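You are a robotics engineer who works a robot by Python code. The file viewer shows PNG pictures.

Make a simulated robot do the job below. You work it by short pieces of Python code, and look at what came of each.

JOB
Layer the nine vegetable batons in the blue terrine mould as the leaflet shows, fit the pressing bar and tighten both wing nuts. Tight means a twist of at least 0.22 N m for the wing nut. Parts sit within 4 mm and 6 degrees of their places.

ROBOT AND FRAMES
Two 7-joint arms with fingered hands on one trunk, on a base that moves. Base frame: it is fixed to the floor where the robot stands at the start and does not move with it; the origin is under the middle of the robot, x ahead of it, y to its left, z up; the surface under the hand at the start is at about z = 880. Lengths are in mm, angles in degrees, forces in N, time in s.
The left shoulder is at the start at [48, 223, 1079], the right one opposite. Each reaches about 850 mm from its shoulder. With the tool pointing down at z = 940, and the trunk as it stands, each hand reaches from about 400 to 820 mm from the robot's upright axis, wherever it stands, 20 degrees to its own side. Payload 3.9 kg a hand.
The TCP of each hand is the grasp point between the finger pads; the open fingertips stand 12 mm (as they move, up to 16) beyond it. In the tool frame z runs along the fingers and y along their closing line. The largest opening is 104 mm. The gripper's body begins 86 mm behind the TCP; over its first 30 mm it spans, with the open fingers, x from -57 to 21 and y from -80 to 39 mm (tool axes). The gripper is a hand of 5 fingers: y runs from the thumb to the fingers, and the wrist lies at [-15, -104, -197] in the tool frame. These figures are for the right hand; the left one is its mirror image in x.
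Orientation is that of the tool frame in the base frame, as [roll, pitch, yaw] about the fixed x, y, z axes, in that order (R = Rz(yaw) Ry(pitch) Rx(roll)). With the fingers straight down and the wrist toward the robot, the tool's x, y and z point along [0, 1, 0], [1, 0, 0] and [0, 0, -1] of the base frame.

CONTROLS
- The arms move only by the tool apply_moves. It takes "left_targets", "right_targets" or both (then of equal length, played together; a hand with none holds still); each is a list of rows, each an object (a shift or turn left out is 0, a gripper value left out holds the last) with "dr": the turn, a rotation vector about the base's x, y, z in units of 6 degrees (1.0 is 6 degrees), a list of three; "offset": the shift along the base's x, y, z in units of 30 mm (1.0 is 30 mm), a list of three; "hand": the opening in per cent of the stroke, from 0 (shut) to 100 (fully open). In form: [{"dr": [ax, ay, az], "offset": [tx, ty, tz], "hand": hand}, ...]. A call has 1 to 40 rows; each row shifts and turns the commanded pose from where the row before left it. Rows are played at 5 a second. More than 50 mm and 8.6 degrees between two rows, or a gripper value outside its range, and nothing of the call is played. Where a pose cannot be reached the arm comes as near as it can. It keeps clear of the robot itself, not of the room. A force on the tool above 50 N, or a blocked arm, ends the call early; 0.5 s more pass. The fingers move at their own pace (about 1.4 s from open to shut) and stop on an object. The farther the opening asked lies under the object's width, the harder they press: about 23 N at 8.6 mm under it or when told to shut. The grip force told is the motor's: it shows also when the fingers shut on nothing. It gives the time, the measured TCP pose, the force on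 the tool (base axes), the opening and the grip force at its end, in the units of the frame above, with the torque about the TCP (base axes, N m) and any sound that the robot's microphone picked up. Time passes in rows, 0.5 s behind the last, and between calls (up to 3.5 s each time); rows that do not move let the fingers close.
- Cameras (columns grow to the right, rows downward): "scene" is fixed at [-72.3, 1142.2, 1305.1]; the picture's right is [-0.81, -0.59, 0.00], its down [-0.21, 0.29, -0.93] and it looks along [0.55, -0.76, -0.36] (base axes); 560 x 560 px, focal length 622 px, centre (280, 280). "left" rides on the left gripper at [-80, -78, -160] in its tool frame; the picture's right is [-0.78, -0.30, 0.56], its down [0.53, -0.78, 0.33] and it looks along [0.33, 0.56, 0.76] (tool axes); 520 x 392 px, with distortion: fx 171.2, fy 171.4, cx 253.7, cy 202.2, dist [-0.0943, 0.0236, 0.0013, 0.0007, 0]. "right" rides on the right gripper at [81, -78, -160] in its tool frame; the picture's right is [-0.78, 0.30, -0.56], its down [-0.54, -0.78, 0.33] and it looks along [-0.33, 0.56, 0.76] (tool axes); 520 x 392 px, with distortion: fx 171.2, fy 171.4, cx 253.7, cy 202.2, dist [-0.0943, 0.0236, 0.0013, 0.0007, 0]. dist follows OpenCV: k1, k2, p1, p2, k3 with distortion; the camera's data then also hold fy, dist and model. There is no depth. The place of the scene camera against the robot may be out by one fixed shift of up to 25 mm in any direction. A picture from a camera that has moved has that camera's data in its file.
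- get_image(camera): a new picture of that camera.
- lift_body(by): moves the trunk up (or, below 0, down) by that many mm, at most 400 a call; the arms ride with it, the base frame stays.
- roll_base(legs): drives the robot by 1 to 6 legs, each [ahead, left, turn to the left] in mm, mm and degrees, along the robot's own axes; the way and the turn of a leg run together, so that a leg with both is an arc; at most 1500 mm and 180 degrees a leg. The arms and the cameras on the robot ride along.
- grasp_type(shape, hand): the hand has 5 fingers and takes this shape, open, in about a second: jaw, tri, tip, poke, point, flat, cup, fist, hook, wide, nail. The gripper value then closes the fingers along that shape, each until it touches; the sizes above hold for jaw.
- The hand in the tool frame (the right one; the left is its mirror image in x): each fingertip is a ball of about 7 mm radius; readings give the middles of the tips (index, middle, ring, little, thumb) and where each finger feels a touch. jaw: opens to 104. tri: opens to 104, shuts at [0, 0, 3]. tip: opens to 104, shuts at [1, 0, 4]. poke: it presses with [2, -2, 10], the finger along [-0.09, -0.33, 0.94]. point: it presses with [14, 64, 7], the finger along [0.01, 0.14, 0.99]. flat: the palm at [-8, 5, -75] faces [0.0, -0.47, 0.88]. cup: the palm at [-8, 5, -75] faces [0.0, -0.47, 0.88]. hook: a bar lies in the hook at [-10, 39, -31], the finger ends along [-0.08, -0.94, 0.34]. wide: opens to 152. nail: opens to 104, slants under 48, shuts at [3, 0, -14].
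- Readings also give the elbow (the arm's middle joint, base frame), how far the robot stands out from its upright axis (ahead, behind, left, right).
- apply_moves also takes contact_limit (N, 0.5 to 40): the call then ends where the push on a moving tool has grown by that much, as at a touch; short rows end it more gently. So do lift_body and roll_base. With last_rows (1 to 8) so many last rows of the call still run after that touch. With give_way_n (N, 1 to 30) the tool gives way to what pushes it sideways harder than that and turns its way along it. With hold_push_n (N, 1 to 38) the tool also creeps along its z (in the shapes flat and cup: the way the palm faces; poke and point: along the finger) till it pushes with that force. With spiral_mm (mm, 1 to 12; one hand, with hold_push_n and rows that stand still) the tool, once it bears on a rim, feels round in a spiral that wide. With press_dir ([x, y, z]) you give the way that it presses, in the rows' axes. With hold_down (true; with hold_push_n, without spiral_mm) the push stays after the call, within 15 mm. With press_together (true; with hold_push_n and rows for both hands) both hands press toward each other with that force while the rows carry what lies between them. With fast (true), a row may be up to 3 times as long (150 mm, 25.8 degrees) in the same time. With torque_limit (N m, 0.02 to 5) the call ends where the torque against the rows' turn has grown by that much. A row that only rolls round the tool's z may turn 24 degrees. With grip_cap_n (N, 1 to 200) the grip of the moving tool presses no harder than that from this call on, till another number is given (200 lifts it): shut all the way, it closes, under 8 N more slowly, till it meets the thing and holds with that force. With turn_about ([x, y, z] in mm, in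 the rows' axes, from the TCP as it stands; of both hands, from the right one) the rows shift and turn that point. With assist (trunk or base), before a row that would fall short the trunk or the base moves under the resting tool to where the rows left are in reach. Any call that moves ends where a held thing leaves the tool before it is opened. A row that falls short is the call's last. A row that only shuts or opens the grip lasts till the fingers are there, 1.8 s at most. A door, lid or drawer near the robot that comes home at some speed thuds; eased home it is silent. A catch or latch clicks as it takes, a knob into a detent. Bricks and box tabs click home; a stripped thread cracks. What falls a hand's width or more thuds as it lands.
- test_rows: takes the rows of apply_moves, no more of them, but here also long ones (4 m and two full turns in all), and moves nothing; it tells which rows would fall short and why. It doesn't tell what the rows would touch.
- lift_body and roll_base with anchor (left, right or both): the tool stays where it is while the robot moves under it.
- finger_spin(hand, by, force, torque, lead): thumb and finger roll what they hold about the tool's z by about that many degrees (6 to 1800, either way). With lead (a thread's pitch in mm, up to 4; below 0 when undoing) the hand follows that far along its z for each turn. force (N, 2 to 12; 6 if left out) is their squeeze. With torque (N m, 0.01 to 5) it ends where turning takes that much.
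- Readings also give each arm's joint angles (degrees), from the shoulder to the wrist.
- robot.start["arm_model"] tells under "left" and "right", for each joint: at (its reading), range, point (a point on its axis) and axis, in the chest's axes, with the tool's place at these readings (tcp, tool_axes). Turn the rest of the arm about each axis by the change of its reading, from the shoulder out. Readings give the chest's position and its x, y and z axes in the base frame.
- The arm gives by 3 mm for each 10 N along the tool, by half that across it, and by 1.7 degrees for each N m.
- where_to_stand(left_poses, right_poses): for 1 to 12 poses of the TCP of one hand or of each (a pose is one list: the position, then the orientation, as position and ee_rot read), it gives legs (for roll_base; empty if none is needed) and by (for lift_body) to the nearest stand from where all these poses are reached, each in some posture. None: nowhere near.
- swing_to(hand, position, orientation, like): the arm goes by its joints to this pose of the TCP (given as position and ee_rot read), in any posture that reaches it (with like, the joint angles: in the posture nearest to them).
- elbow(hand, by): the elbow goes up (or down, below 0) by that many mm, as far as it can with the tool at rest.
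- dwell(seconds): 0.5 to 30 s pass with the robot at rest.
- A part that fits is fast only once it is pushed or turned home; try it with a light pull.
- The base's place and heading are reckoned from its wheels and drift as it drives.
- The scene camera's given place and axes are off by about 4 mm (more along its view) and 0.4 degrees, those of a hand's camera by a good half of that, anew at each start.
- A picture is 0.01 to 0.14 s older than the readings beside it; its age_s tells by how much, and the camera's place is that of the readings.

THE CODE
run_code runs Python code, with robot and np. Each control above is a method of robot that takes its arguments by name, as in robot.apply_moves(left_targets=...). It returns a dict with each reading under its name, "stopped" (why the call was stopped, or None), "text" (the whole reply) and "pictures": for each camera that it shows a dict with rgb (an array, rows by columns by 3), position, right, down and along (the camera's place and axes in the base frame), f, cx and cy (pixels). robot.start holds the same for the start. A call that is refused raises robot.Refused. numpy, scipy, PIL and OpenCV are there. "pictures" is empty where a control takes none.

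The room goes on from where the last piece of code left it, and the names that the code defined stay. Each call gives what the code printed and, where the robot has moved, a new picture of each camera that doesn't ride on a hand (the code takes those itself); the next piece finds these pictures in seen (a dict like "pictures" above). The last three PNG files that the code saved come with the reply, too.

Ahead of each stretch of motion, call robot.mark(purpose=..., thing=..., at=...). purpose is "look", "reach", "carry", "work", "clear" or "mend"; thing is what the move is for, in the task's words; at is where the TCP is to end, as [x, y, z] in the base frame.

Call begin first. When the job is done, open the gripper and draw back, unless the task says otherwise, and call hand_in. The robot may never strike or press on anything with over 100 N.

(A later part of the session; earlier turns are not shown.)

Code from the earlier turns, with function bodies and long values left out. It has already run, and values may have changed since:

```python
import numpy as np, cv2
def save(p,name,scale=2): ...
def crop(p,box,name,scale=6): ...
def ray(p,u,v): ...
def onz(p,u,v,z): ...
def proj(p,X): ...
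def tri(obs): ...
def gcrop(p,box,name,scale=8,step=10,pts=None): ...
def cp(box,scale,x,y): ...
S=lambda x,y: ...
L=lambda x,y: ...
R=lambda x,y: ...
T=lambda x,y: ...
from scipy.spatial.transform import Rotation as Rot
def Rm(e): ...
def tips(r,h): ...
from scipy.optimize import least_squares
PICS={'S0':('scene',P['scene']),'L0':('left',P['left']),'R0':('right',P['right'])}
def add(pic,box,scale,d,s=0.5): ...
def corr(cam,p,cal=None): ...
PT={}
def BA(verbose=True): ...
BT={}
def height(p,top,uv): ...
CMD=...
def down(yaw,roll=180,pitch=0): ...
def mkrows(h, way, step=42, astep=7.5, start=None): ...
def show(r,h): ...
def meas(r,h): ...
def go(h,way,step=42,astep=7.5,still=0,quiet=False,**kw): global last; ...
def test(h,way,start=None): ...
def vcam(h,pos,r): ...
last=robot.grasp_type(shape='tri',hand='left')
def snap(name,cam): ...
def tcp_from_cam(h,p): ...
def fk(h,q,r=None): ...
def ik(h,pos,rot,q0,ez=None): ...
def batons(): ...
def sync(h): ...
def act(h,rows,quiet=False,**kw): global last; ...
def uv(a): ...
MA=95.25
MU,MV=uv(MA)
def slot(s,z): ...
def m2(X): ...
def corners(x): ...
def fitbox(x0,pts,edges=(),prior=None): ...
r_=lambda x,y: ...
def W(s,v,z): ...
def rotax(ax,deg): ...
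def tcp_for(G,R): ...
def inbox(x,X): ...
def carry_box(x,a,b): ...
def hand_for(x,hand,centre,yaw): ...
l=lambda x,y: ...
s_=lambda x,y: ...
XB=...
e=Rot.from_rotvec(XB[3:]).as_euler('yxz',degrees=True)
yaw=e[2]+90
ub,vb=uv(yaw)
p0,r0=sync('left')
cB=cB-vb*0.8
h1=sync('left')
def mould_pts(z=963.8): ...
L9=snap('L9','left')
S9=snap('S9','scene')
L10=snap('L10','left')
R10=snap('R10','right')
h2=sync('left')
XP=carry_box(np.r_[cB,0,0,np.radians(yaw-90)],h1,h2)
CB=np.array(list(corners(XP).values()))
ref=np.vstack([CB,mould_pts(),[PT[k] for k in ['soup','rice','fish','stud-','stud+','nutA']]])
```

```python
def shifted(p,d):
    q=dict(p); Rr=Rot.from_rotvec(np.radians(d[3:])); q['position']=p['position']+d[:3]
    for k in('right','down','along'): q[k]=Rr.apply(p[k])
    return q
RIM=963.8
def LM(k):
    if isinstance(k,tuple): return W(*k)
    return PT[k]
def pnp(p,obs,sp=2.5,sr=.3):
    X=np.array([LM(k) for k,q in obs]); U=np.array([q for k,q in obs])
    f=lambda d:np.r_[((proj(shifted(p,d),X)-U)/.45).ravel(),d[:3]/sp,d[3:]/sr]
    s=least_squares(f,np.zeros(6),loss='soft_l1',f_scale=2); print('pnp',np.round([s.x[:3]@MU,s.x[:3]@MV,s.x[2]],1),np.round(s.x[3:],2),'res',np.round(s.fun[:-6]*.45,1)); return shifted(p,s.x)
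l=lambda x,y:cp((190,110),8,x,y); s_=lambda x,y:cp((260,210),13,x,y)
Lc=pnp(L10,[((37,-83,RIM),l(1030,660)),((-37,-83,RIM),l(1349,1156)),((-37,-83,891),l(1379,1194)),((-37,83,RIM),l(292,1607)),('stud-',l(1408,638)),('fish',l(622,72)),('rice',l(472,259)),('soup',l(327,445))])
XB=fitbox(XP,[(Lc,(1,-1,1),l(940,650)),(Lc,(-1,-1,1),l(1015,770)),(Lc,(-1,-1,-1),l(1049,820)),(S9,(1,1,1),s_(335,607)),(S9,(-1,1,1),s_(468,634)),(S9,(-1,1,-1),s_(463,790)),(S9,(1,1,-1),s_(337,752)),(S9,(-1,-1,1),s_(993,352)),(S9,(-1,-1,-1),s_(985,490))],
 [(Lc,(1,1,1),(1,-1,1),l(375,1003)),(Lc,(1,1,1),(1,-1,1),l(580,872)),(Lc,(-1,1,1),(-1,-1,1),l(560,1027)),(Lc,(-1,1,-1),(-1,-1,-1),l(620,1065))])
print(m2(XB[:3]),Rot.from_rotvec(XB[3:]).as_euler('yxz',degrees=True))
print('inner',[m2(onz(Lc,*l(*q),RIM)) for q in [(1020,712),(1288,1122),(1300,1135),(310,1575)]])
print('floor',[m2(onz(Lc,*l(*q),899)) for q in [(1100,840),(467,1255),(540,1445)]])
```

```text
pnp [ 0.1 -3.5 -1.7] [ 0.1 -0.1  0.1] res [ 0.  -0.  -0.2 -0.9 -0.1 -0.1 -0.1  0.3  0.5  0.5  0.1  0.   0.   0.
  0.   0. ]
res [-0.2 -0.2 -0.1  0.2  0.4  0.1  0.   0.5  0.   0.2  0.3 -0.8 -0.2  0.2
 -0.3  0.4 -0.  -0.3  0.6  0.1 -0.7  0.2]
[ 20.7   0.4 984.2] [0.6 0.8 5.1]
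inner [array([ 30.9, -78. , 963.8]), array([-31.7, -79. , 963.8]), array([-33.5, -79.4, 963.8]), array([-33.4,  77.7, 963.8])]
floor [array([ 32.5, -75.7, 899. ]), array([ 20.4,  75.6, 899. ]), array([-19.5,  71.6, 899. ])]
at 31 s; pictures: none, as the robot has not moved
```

```python
def rel(h,d,n=1,rv=None,hand=None,still=0,**kw):
    d=np.array(d,float); rows=[{'offset':(d/n/30).tolist(),'dr':((np.array(rv,float) if rv is not None else np.zeros(3))/n/6).tolist()} for _ in range(n)]
    if hand is not None: rows[0]['hand']=hand
    return act(h,rows+[{'offset':[0,0,0]}]*still,**kw)
rel('left',MU*0.6-MV*0.2+[0,0,-13.5],n=3,rv=-0.6*MU,contact_limit=2.5,still=1)
L11=snap('L11','left');S11=snap('S11','scene')
print(m2(meas(last,'left')[0]),m2(tcp_from_cam('left',PICS['L11'][1])[0]))
XP=np.r_[W(21.3,0,970.7),0,0,np.radians(MA-90)]; CB=np.array(list(corners(XP).values()))
ref=np.vstack([CB,mould_pts(),[PT[k] for k in ['soup','rice','fish','stud-','stud+','nutA']]])
gcrop(L11,(190,110,400,320),'a.png',8,pts=ref); gcrop(S11,(260,210,375,305),'b.png',13,pts=ref)
```

```text
t 32.0 stopped None
  left_position [468.8, 277.2, 976.8]
  left_ee_rot [179.9, 0.7, 95.3]
  left_force [0.3, 0.0, 0.7]
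  left_moment [-0.01, 0.0, 0.01]
  left_finger_gap 13.9
  left_gripper_force 14.4
  left_shape tri
  left_fingertips [[-8.7, 13.7, 3.8], [7.5, 14.3, 4.0], [25.4, -3.9, -67.0], [36.3, -5.3, -70.1], [0.6, -16.2, 3.0]]
  left_touch [[-8.0, 9.8, 4.9], [8.0, 9.3, 4.2], None, None, [0.0, -11.2, 3.0]]
  left_joint angles [-14.1, 129.6, 25.0, 123.4, 84.0, -48.9, 68.9]
  left joints allow a turn about the tool's z of [190.0, -110.0]
[ 21.4  -1.8 976.8] [ 21.5   0.5 975.6]
at 32 s; pictures: scene, a.png, b.png
```

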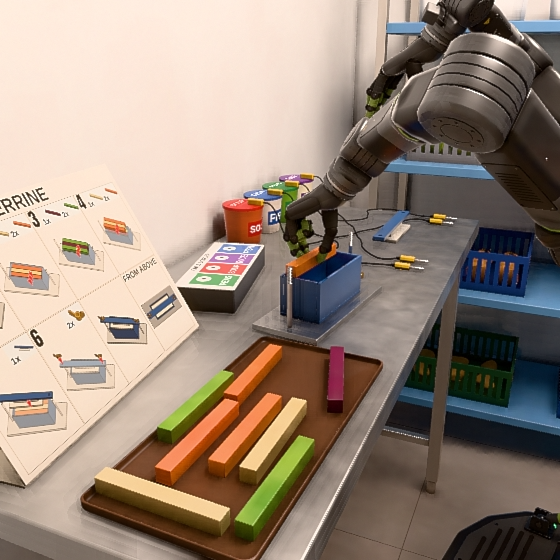

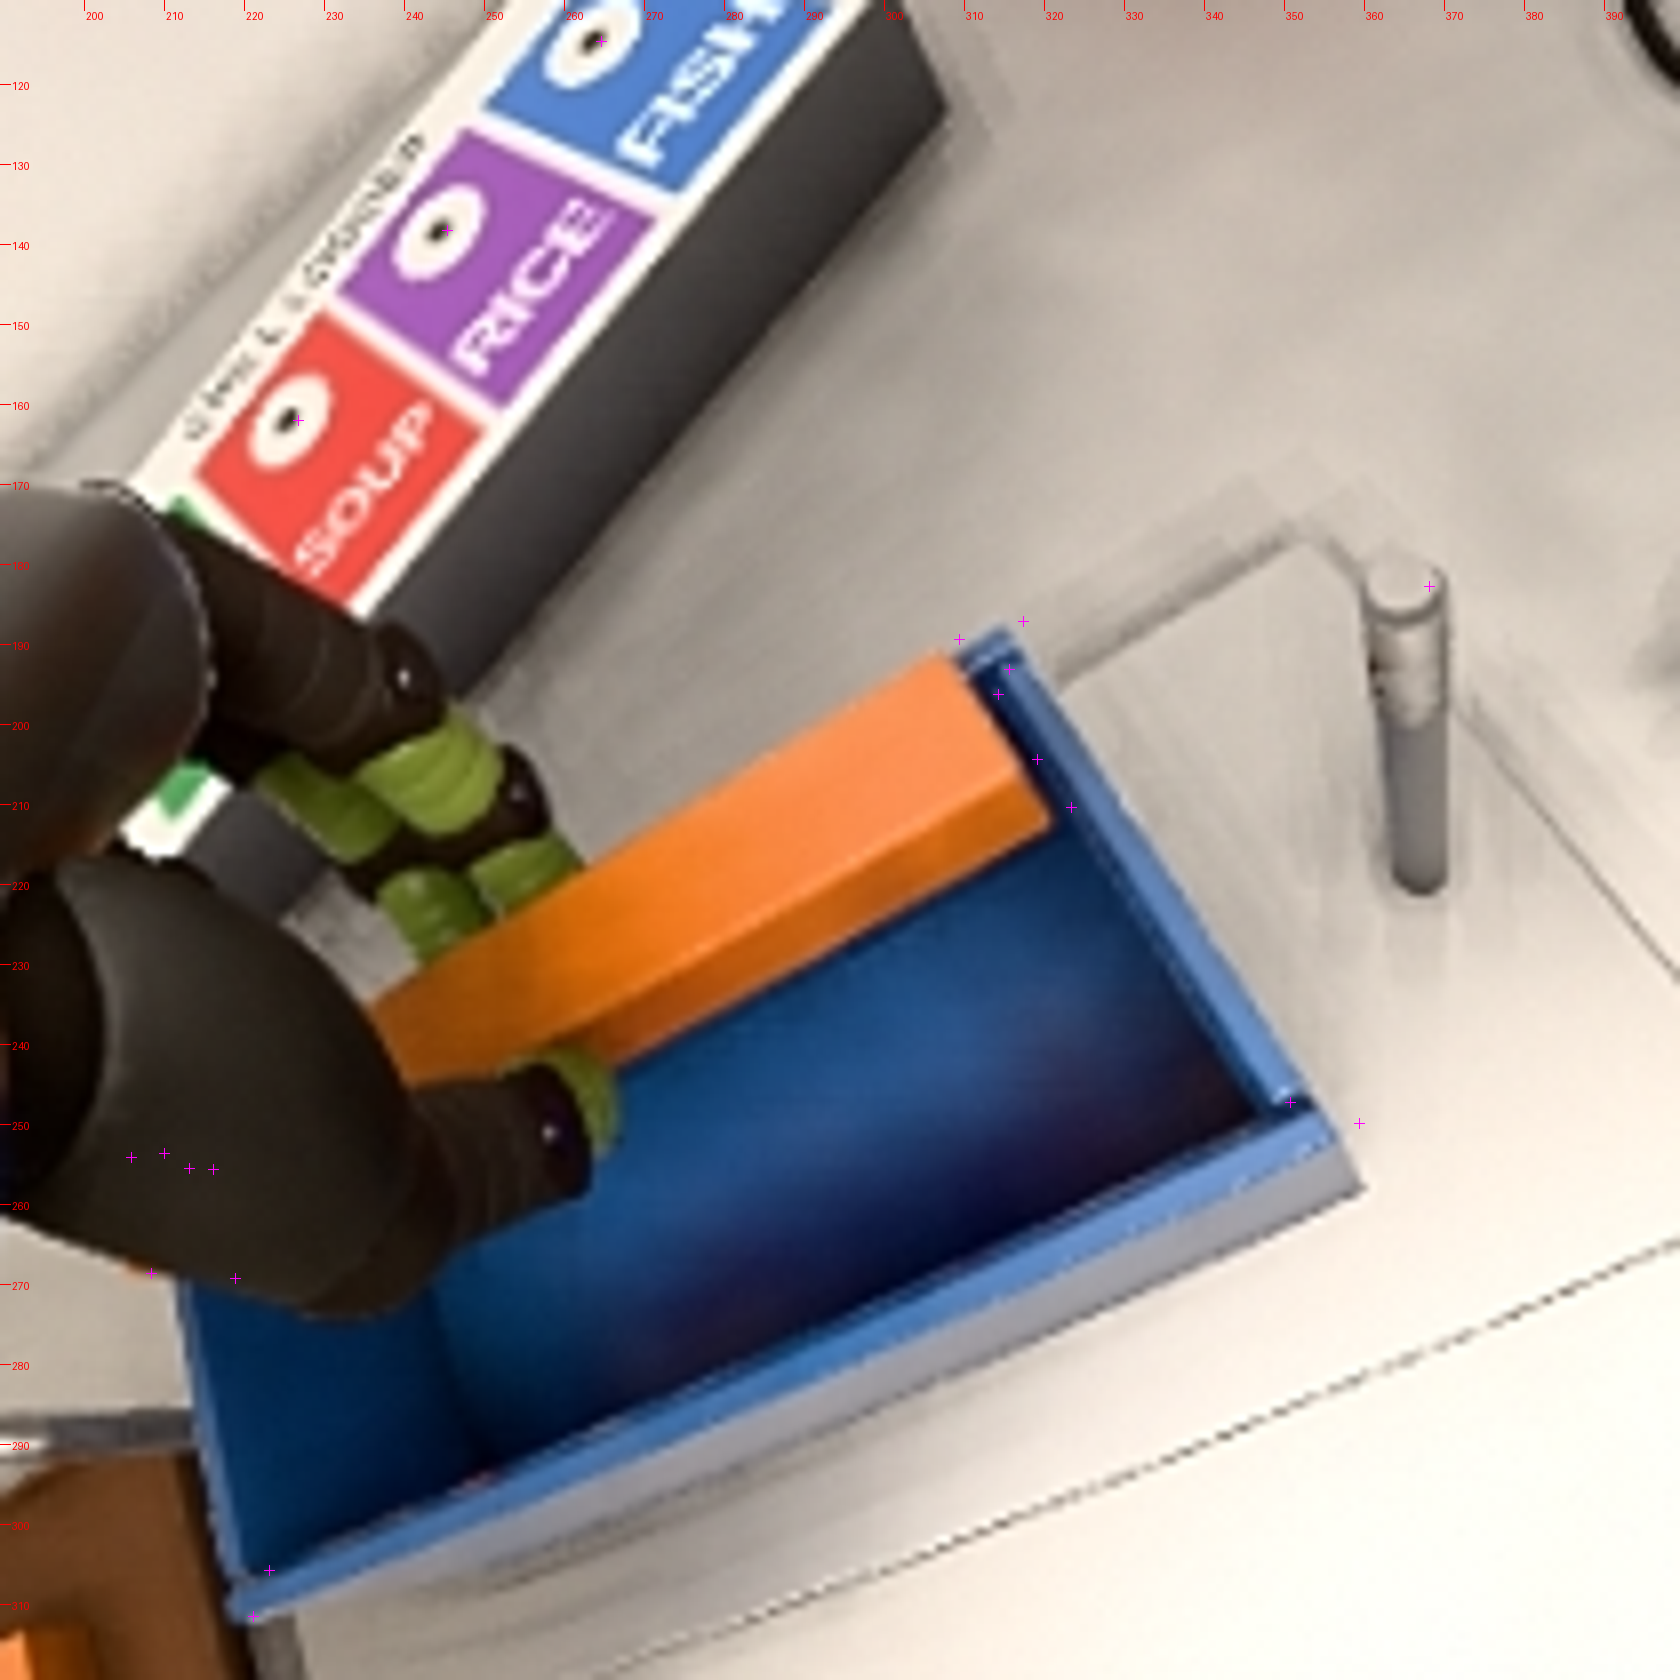

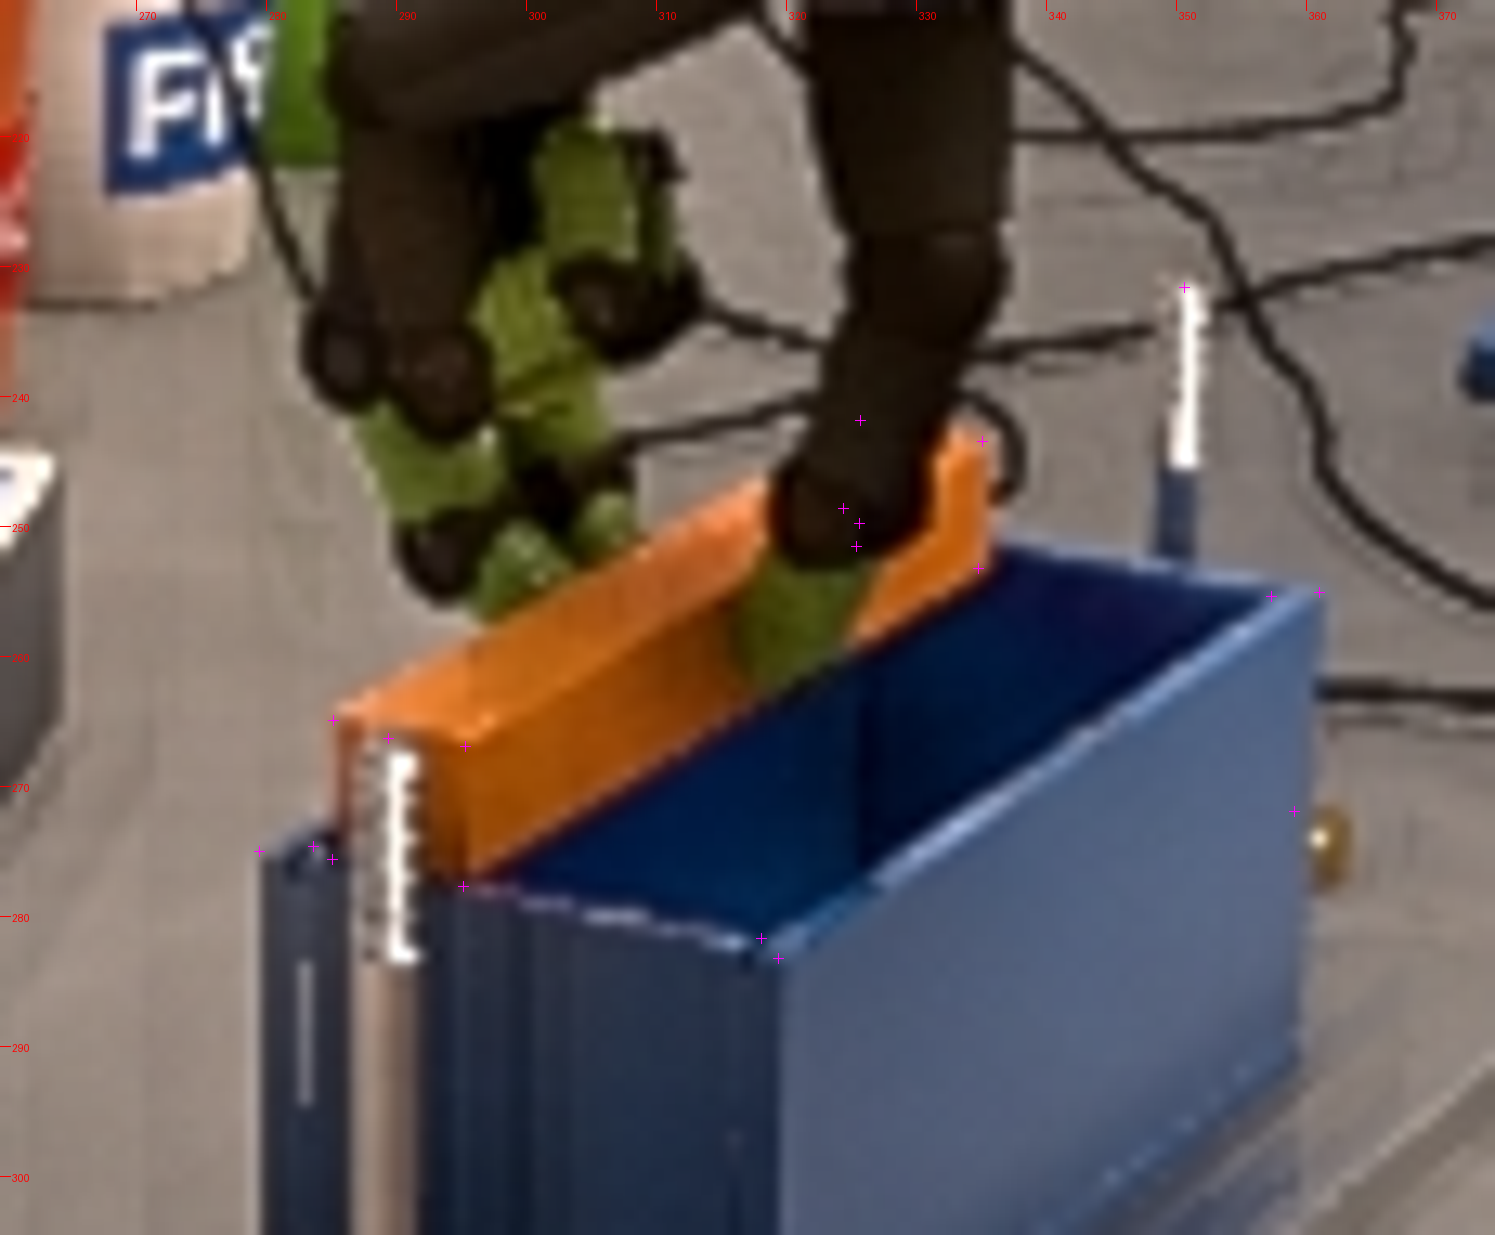

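```python
rel('left',[0,0,-1.5],contact_limit=2.5)
act('left',[{'hand':32}])
L12=snap('L12','left');S12=snap('S12','scene')
XP=np.r_[W(21.3,0,908.6),0,0,np.radians(MA-90)]; CB=np.array(list(corners(XP).values()))
ref=np.vstack([CB,mould_pts(),[PT[k] for k in ['soup','rice','fish','stud-','stud+','nutA']]])
gcrop(L12,(190,110,400,320),'a.png',8,pts=ref)
```

```text
t 32.4 stopped None
  left_position [469.2, 277.3, 976.7]
  left_ee_rot [179.9, 0.7, 95.1]
  left_force [-0.9, -0.4, 2.6]
  left_moment [-0.02, -0.07, -0.01]
  left_finger_gap 13.9
  left_gripper_force 14.7
  left_shape tri
  left_fingertips [[-8.7, 13.7, 3.8], [7.5, 14.3, 4.0], [25.4, -3.9, -67.0], [36.3, -5.3, -70.1], [0.6, -16.2, 3.0]]
  left_touch [[-8.0, 10.9, 6.0], [7.4, 9.4, 3.9], None, None, [0.6, -11.2, 2.9]]
  left_joint angles [-14.1, 129.6, 25.0, 123.3, 83.9, -48.8, 68.9]
  left joints allow a turn about the tool's z of [190.0, -110.0]
t 33.9 stopped None
  left_position [470.0, 276.9, 975.3]
  left_ee_rot [-179.9, 0.8, 95.2]
  left_force [-0.1, -0.1, 0.4]
  left_mean force [-0.24, -0.22, 1.4]
  left_moment [0.04, 0.01, 0.01]
  left_finger_gap 35.3
  left_gripper_force 0.0
  left_shape tri
  left_fingertips [[-9.3, 24.3, 4.0], [7.7, 23.5, 4.5], [25.0, -6.3, -57.3], [36.1, -8.0, -63.0], [-0.2, -24.4, 2.9]]
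  left_joint angles [-14.2, 129.6, 24.9, 123.4, 83.7, -48.8, 69.0]
  left joints allow a turn about the tool's z of [190.0, -110.0]
at 34 s; pictures: scene, a.png
```

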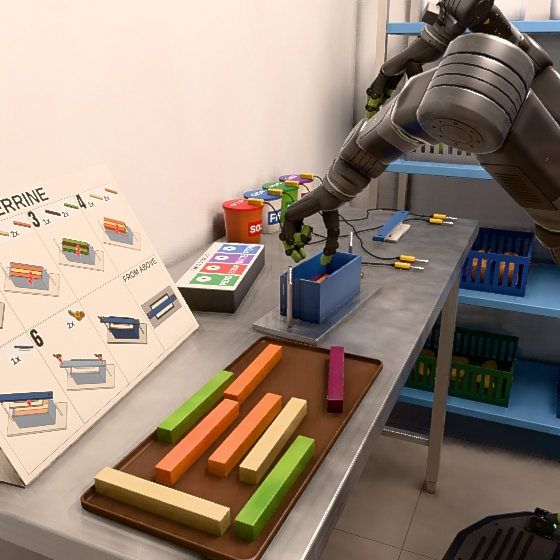

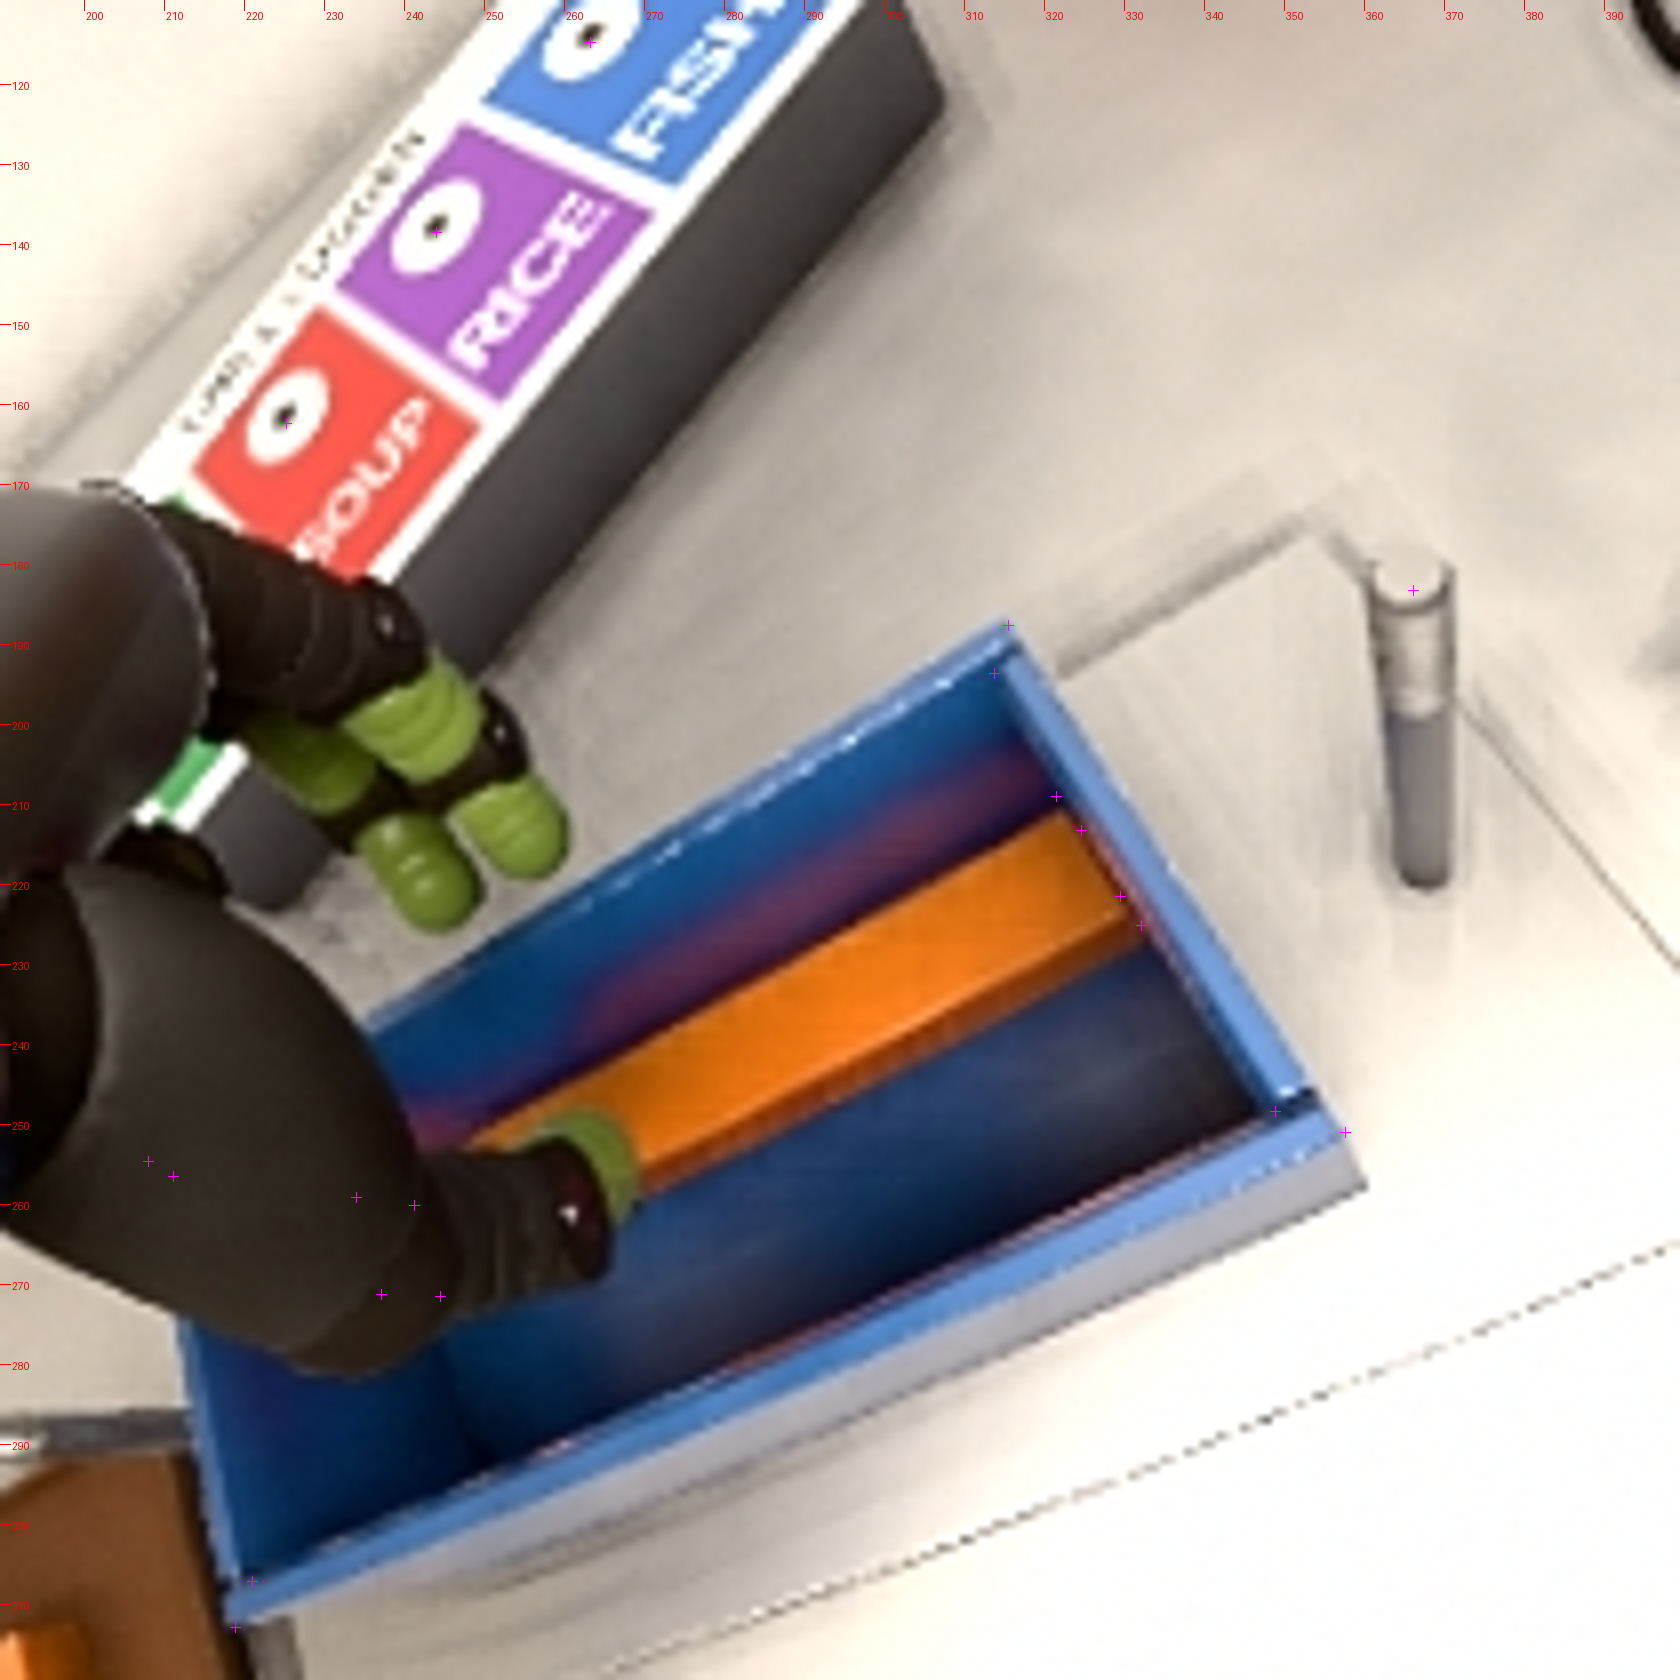

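```python
l=lambda x,y:cp((190,110),8,x,y)
Lc=pnp(L12,[((37,-83,RIM),l(1005,619)),((-37,-83,RIM),l(1340,1133)),((-37,-83,891),l(1368,1187)),((-37,83,RIM),l(228,1622)),('stud-',l(1408,578)),('fish',l(590,36)),('rice',l(436,226)),('soup',l(285,415))])
for z in (915,917.5,920):
    print(z,[m2(onz(Lc,*l(*q),z))[:2] for q in [(1063,808),(470,1137),(1122,910),(650,1168)]],[m2(onz(Lc,*l(*q),z-19))[:2] for q in [(1140,945),(645,1200)]])
R12=snap('R12','right')
gcrop(R12,(0,120,200,265),'b.png',7,pts=ref);gcrop(S12,(275,240,365,305),'a.png',16,pts=ref)
```

```text
pnp [-0.5 -0.8 -1.9] [ 0.1 -0.1  0.2] res [-0.1 -0.   0.1 -0.4 -0.1 -0.5 -0.3  0.1  0.3  0.5  0.1 -0.1 -0.1  0.1
  0.   0.3]
915 [array([ 29. , -74.8]), array([30.4, 47.6]), array([ 10. , -74.1]), array([ 9.4, 15. ])] [array([  9.2, -73. ]), array([10.2, 26.7])]
917.5 [array([ 28. , -74.9]), array([29.4, 46.1]), array([  9.2, -74.2]), array([ 8.6, 13.9])] [array([  8.5, -73.1]), array([ 9.5, 25.5])]
920 [array([ 27.1, -74.9]), array([28.4, 44.6]), array([  8.4, -74.3]), array([ 7.9, 12.8])] [array([  7.8, -73.2]), array([ 8.8, 24.4])]
at 34 s; pictures: b.png, a.png
```

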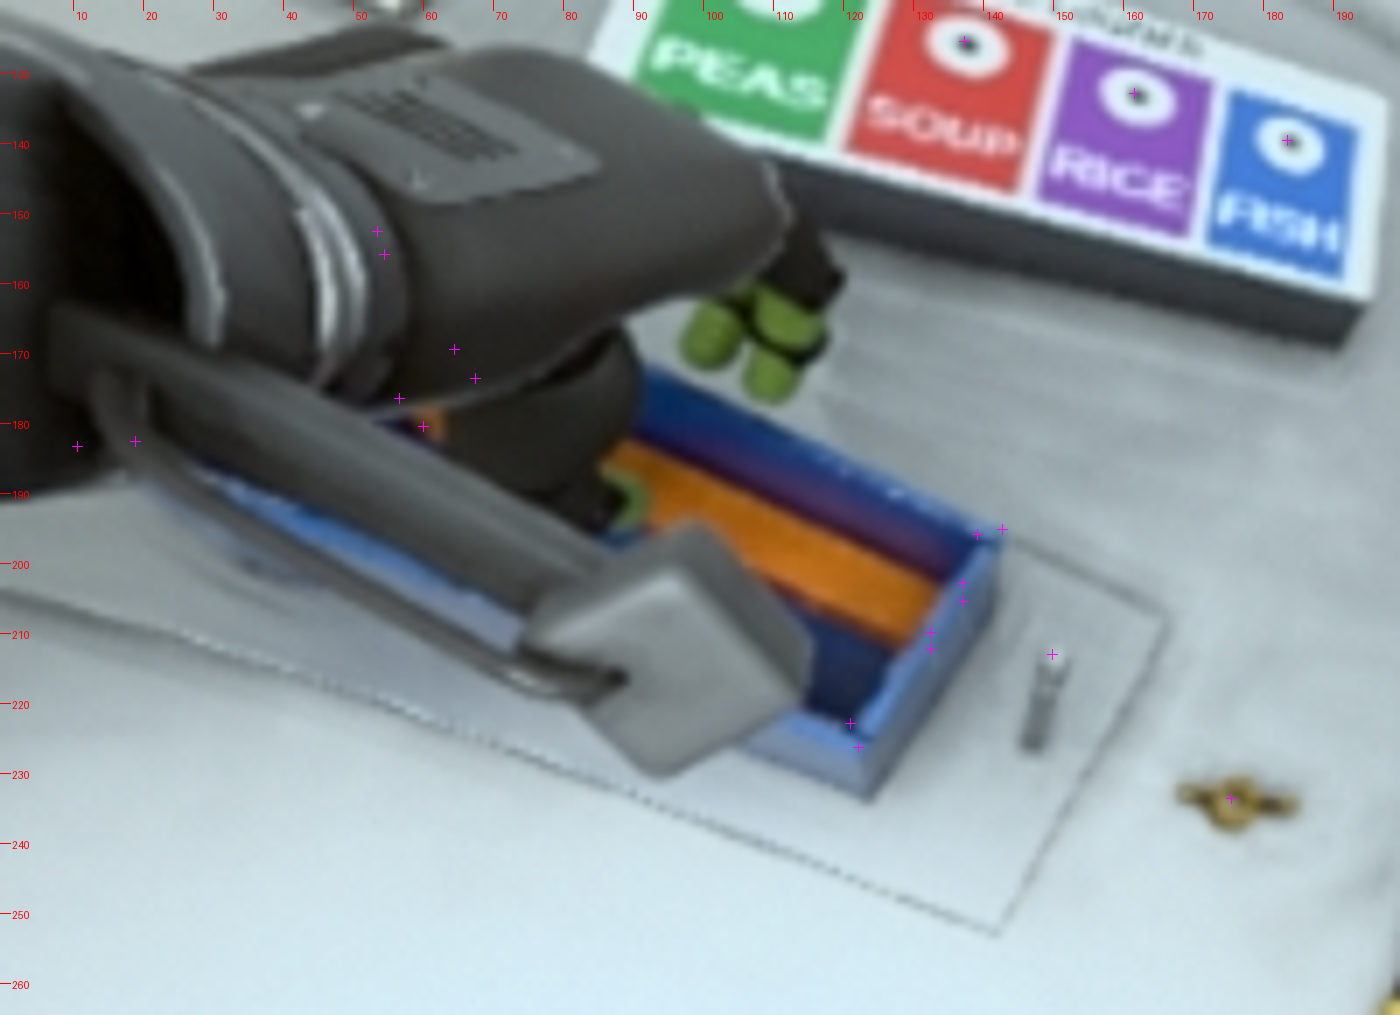

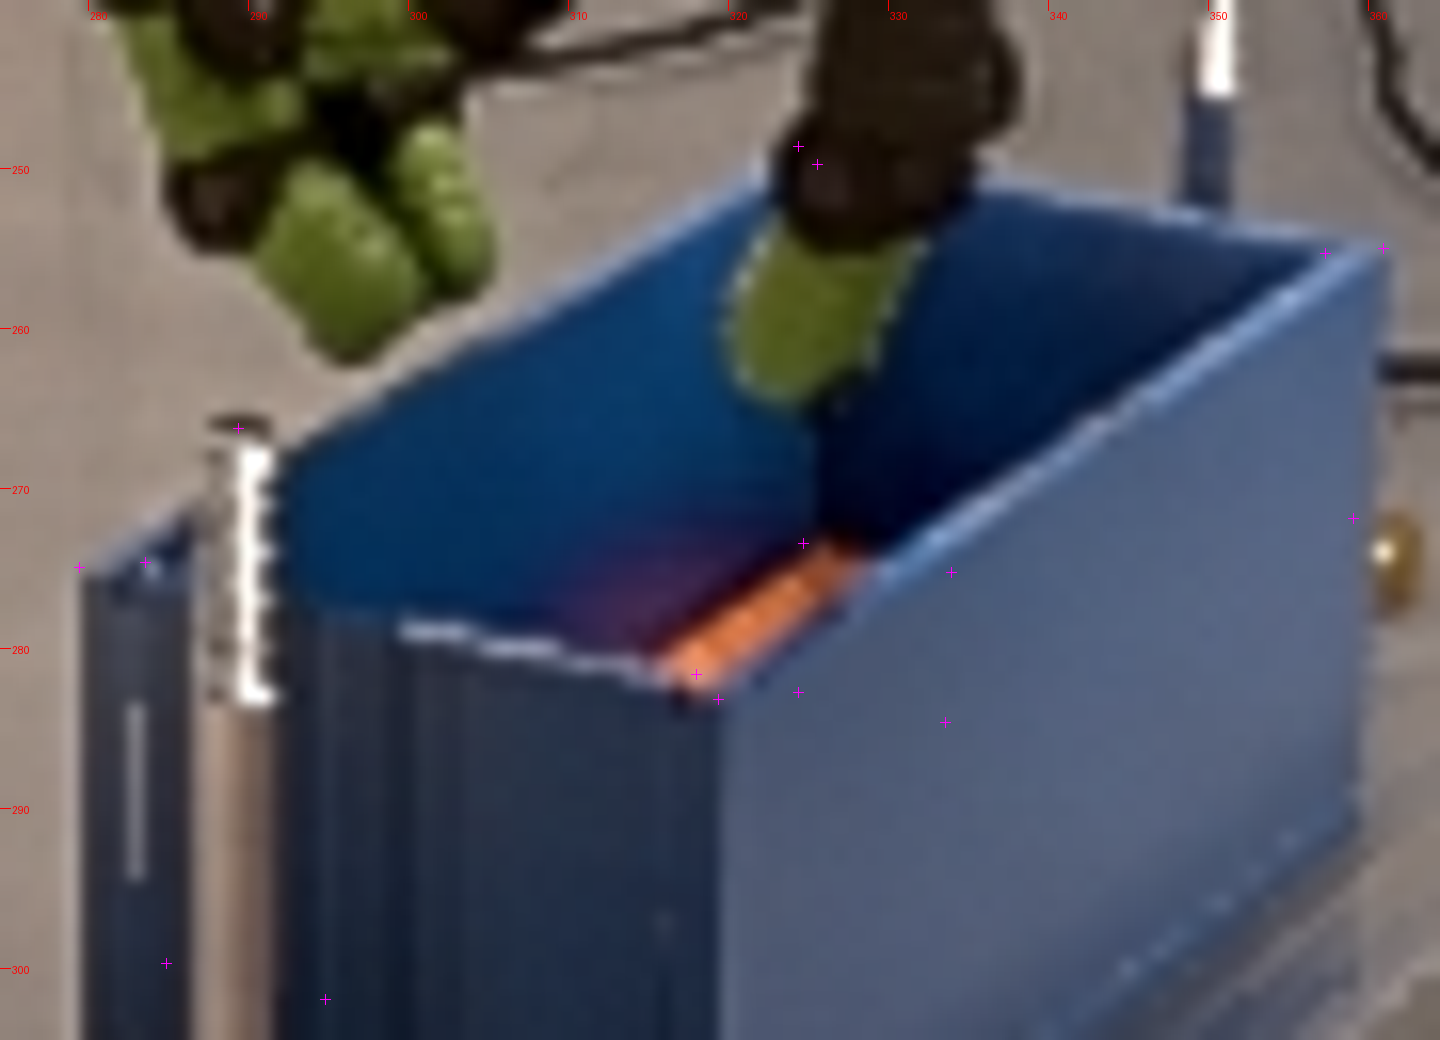

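```python
def boxx(c,a,z=894.3): return np.r_[c[0],c[1],z,0,0,np.radians(a-90)]
def cpts(x): return np.array(list(corners(x).values()))
S12=corr(*PICS['S12'])
batons()
gcrop(S12,(140,330,360,490),'a.png',7,pts=np.vstack([cpts(boxx(*BT[k])) for k in BT if k!='o2']))
```

```text
g1 [393.8 653.5 903.7] 100.8 [ 18.9 149.6  17.5 152.5]
o1 [380.3 549.3 903.7] 101.6 [ 19.2 150.9  19.4 152.2]
o2 [345.7 503.3 903.7] 101.0 [ 18.3 150.2  19.6 153.1]
p [288.9 492.  903.7] 119.8 [ 19.6 148.7  19.2 150.3]
o3 [343.  706.2 903.7] 100.9 [ 18.8 150.5  18.4 150.6]
o4 [306.9 663.6 903.7] 101.8 [ 19.6 150.5  18.9 150.7]
y1 [273.4 653.8 903.7] 102.7 [ 19.5 151.3  19.6 151.7]
g2 [224.  717.7 903.7] 100.5 [ 18.9 150.   18.9 151. ]
y2 [304.3 807.5 903.7] 10.9 [148.6  19.6 148.7  19.4]
at 34 s; pictures: a.png
```

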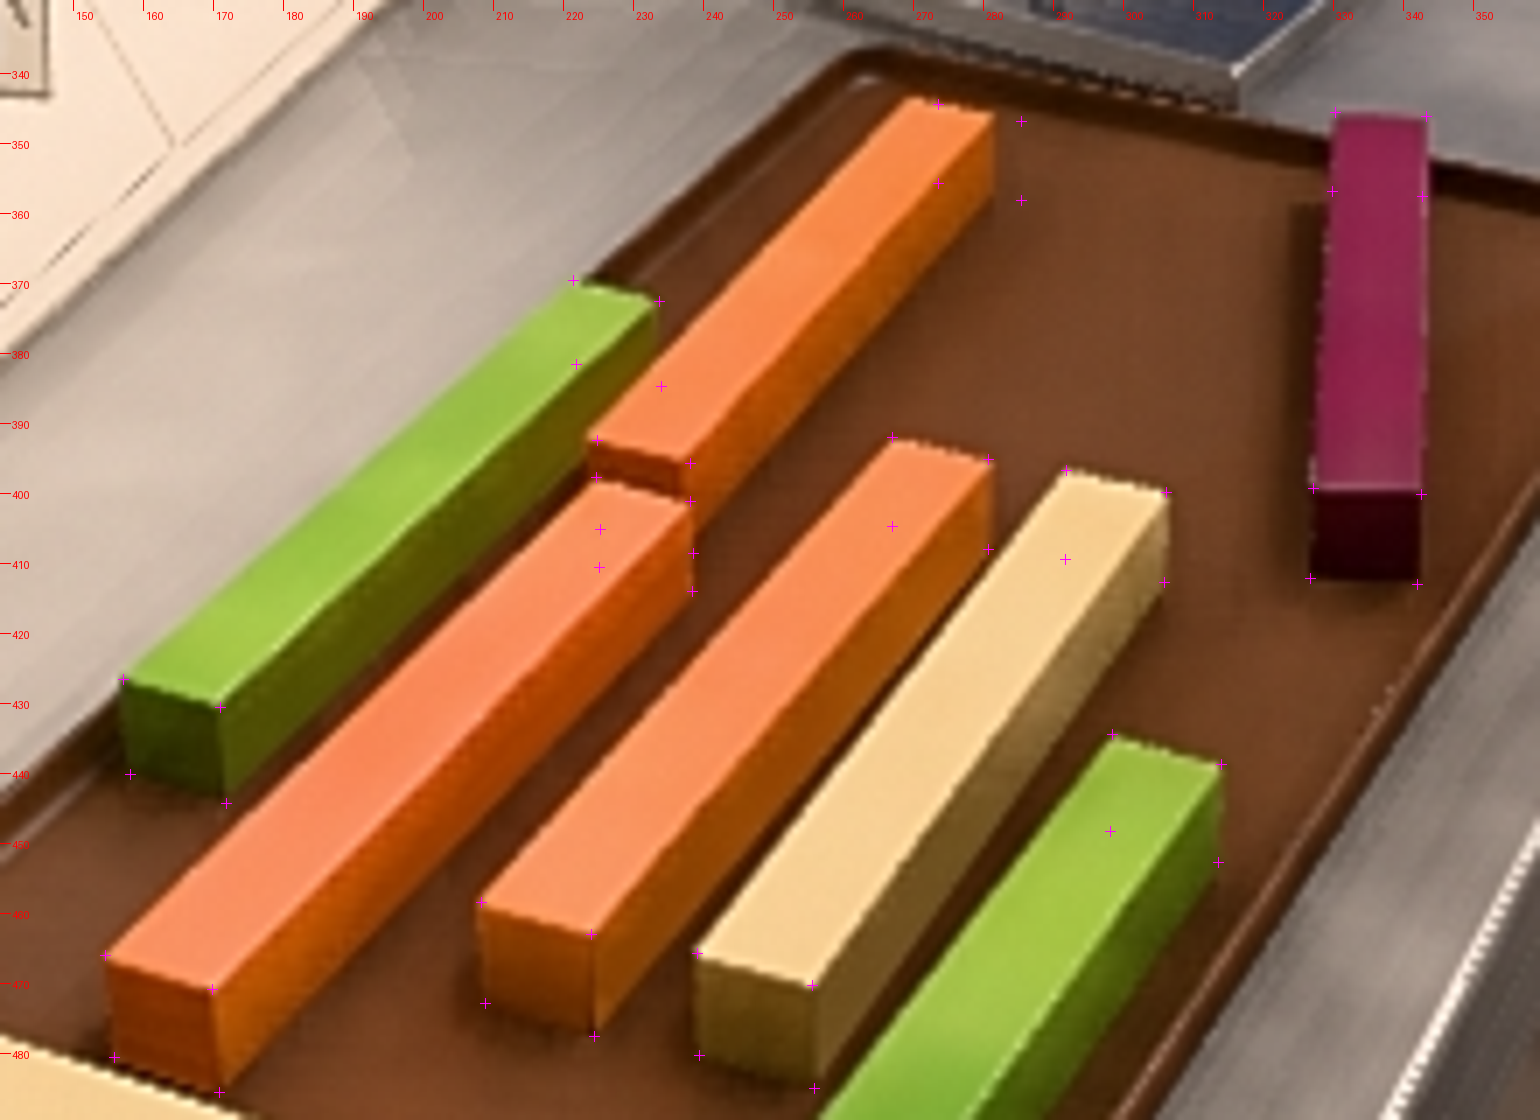

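```python
def fromtop(S,uvs,z=903.7):
    X=np.array([onz(S,*q,z) for q in uvs]); e=[X[(i+1)%4]-X[i] for i in range(4)]; n=[np.linalg.norm(v) for v in e]
    i=int(np.argmax(n)); d=e[i]-e[(i+2)%4]; print(X.mean(0),np.round(n,1)); return X.mean(0),np.degrees(np.arctan2(d[1],d[0]))%180
BT['o1']=fromtop(S12,[cp((140,330),7,*q) for q in [(586,437),(688,461),(994,114),(910,96)]]); print(BT['o1'])
def msync(h):
    CMD[h]=meas(last,h); return CMD[h]
c,a=BT['o1']
robot.mark(purpose='reach',thing='second orange baton',at=[float(c[0]),float(c[1]),900.0])
p0=msync('left')[0]
go('left',[(p0+[0,4,35],None,31,20),([440,400,1030],down(98)),([c[0]+6,c[1]-20,985],down(a)),([c[0],c[1],928],down(a),31,22)],still=2)
def look(tag,x,box=(170,130,400,330),sbox=None,extra=None):
    Lp=snap('L'+tag,'left');Sp=snap('S'+tag,'scene')
    ref=cpts(x) if extra is None else np.vstack([cpts(x),extra])
    print('cam tcp',tcp_from_cam('left',PICS['L'+tag][1])[0],'elbow',last['left_elbow'])
    gcrop(Lp,box,'a.png',7,pts=ref)
    if sbox is None:
        uc,vc=proj(Sp,x[:3])[0].astype(int); sbox=(max(uc-80,0),vc-80,uc+80,min(vc+60,560))
    gcrop(Sp,sbox,'b.png',8,pts=np.vstack([ref,tips(last,'left')[[0,1,4]]])); print('sbox',sbox)
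    return Lp,Sp
L13,S13=look('13',boxx(c,a))
```

```text
[384.7 549.6 903.7] [ 20.9 150.2  19.7 150.8]
(array([384.7, 549.6, 903.7]), np.float64(103.58802487036927))
t 37.5 stopped None
  left_position [385.1, 552.1, 927.8]
  left_ee_rot [180.0, -0.4, 103.5]
  left_force [0.0, 0.0, 0.4]
  left_mean force [-0.14, 0.22, 0.05]
  left_moment [0.01, -0.02, 0.0]
  left_finger_gap 34.5
  left_gripper_force 0.1
  left_shape tri
  left_fingertips [[-9.1, 23.5, 3.7], [8.2, 23.1, 3.2], [25.6, -7.0, -54.6], [36.0, -7.9, -61.6], [0.3, -24.4, 3.1]]
  left_joint angles [50.1, 112.6, -49.5, 110.0, 90.2, -45.4, 22.3]
  left joints allow a turn about the tool's z of [110.0, -70.0]
  rows 15 cmd [384.7 549.6 928. ] err [ 0.4  2.5 -0.2]
cam tcp [385.2 553.2 926.4] elbow [-15.8, 530.9, 1170.8]
sbox (np.int64(174), np.int64(293), np.int64(334), np.int64(433))
at 38 s; pictures: scene, a.png, b.png
```

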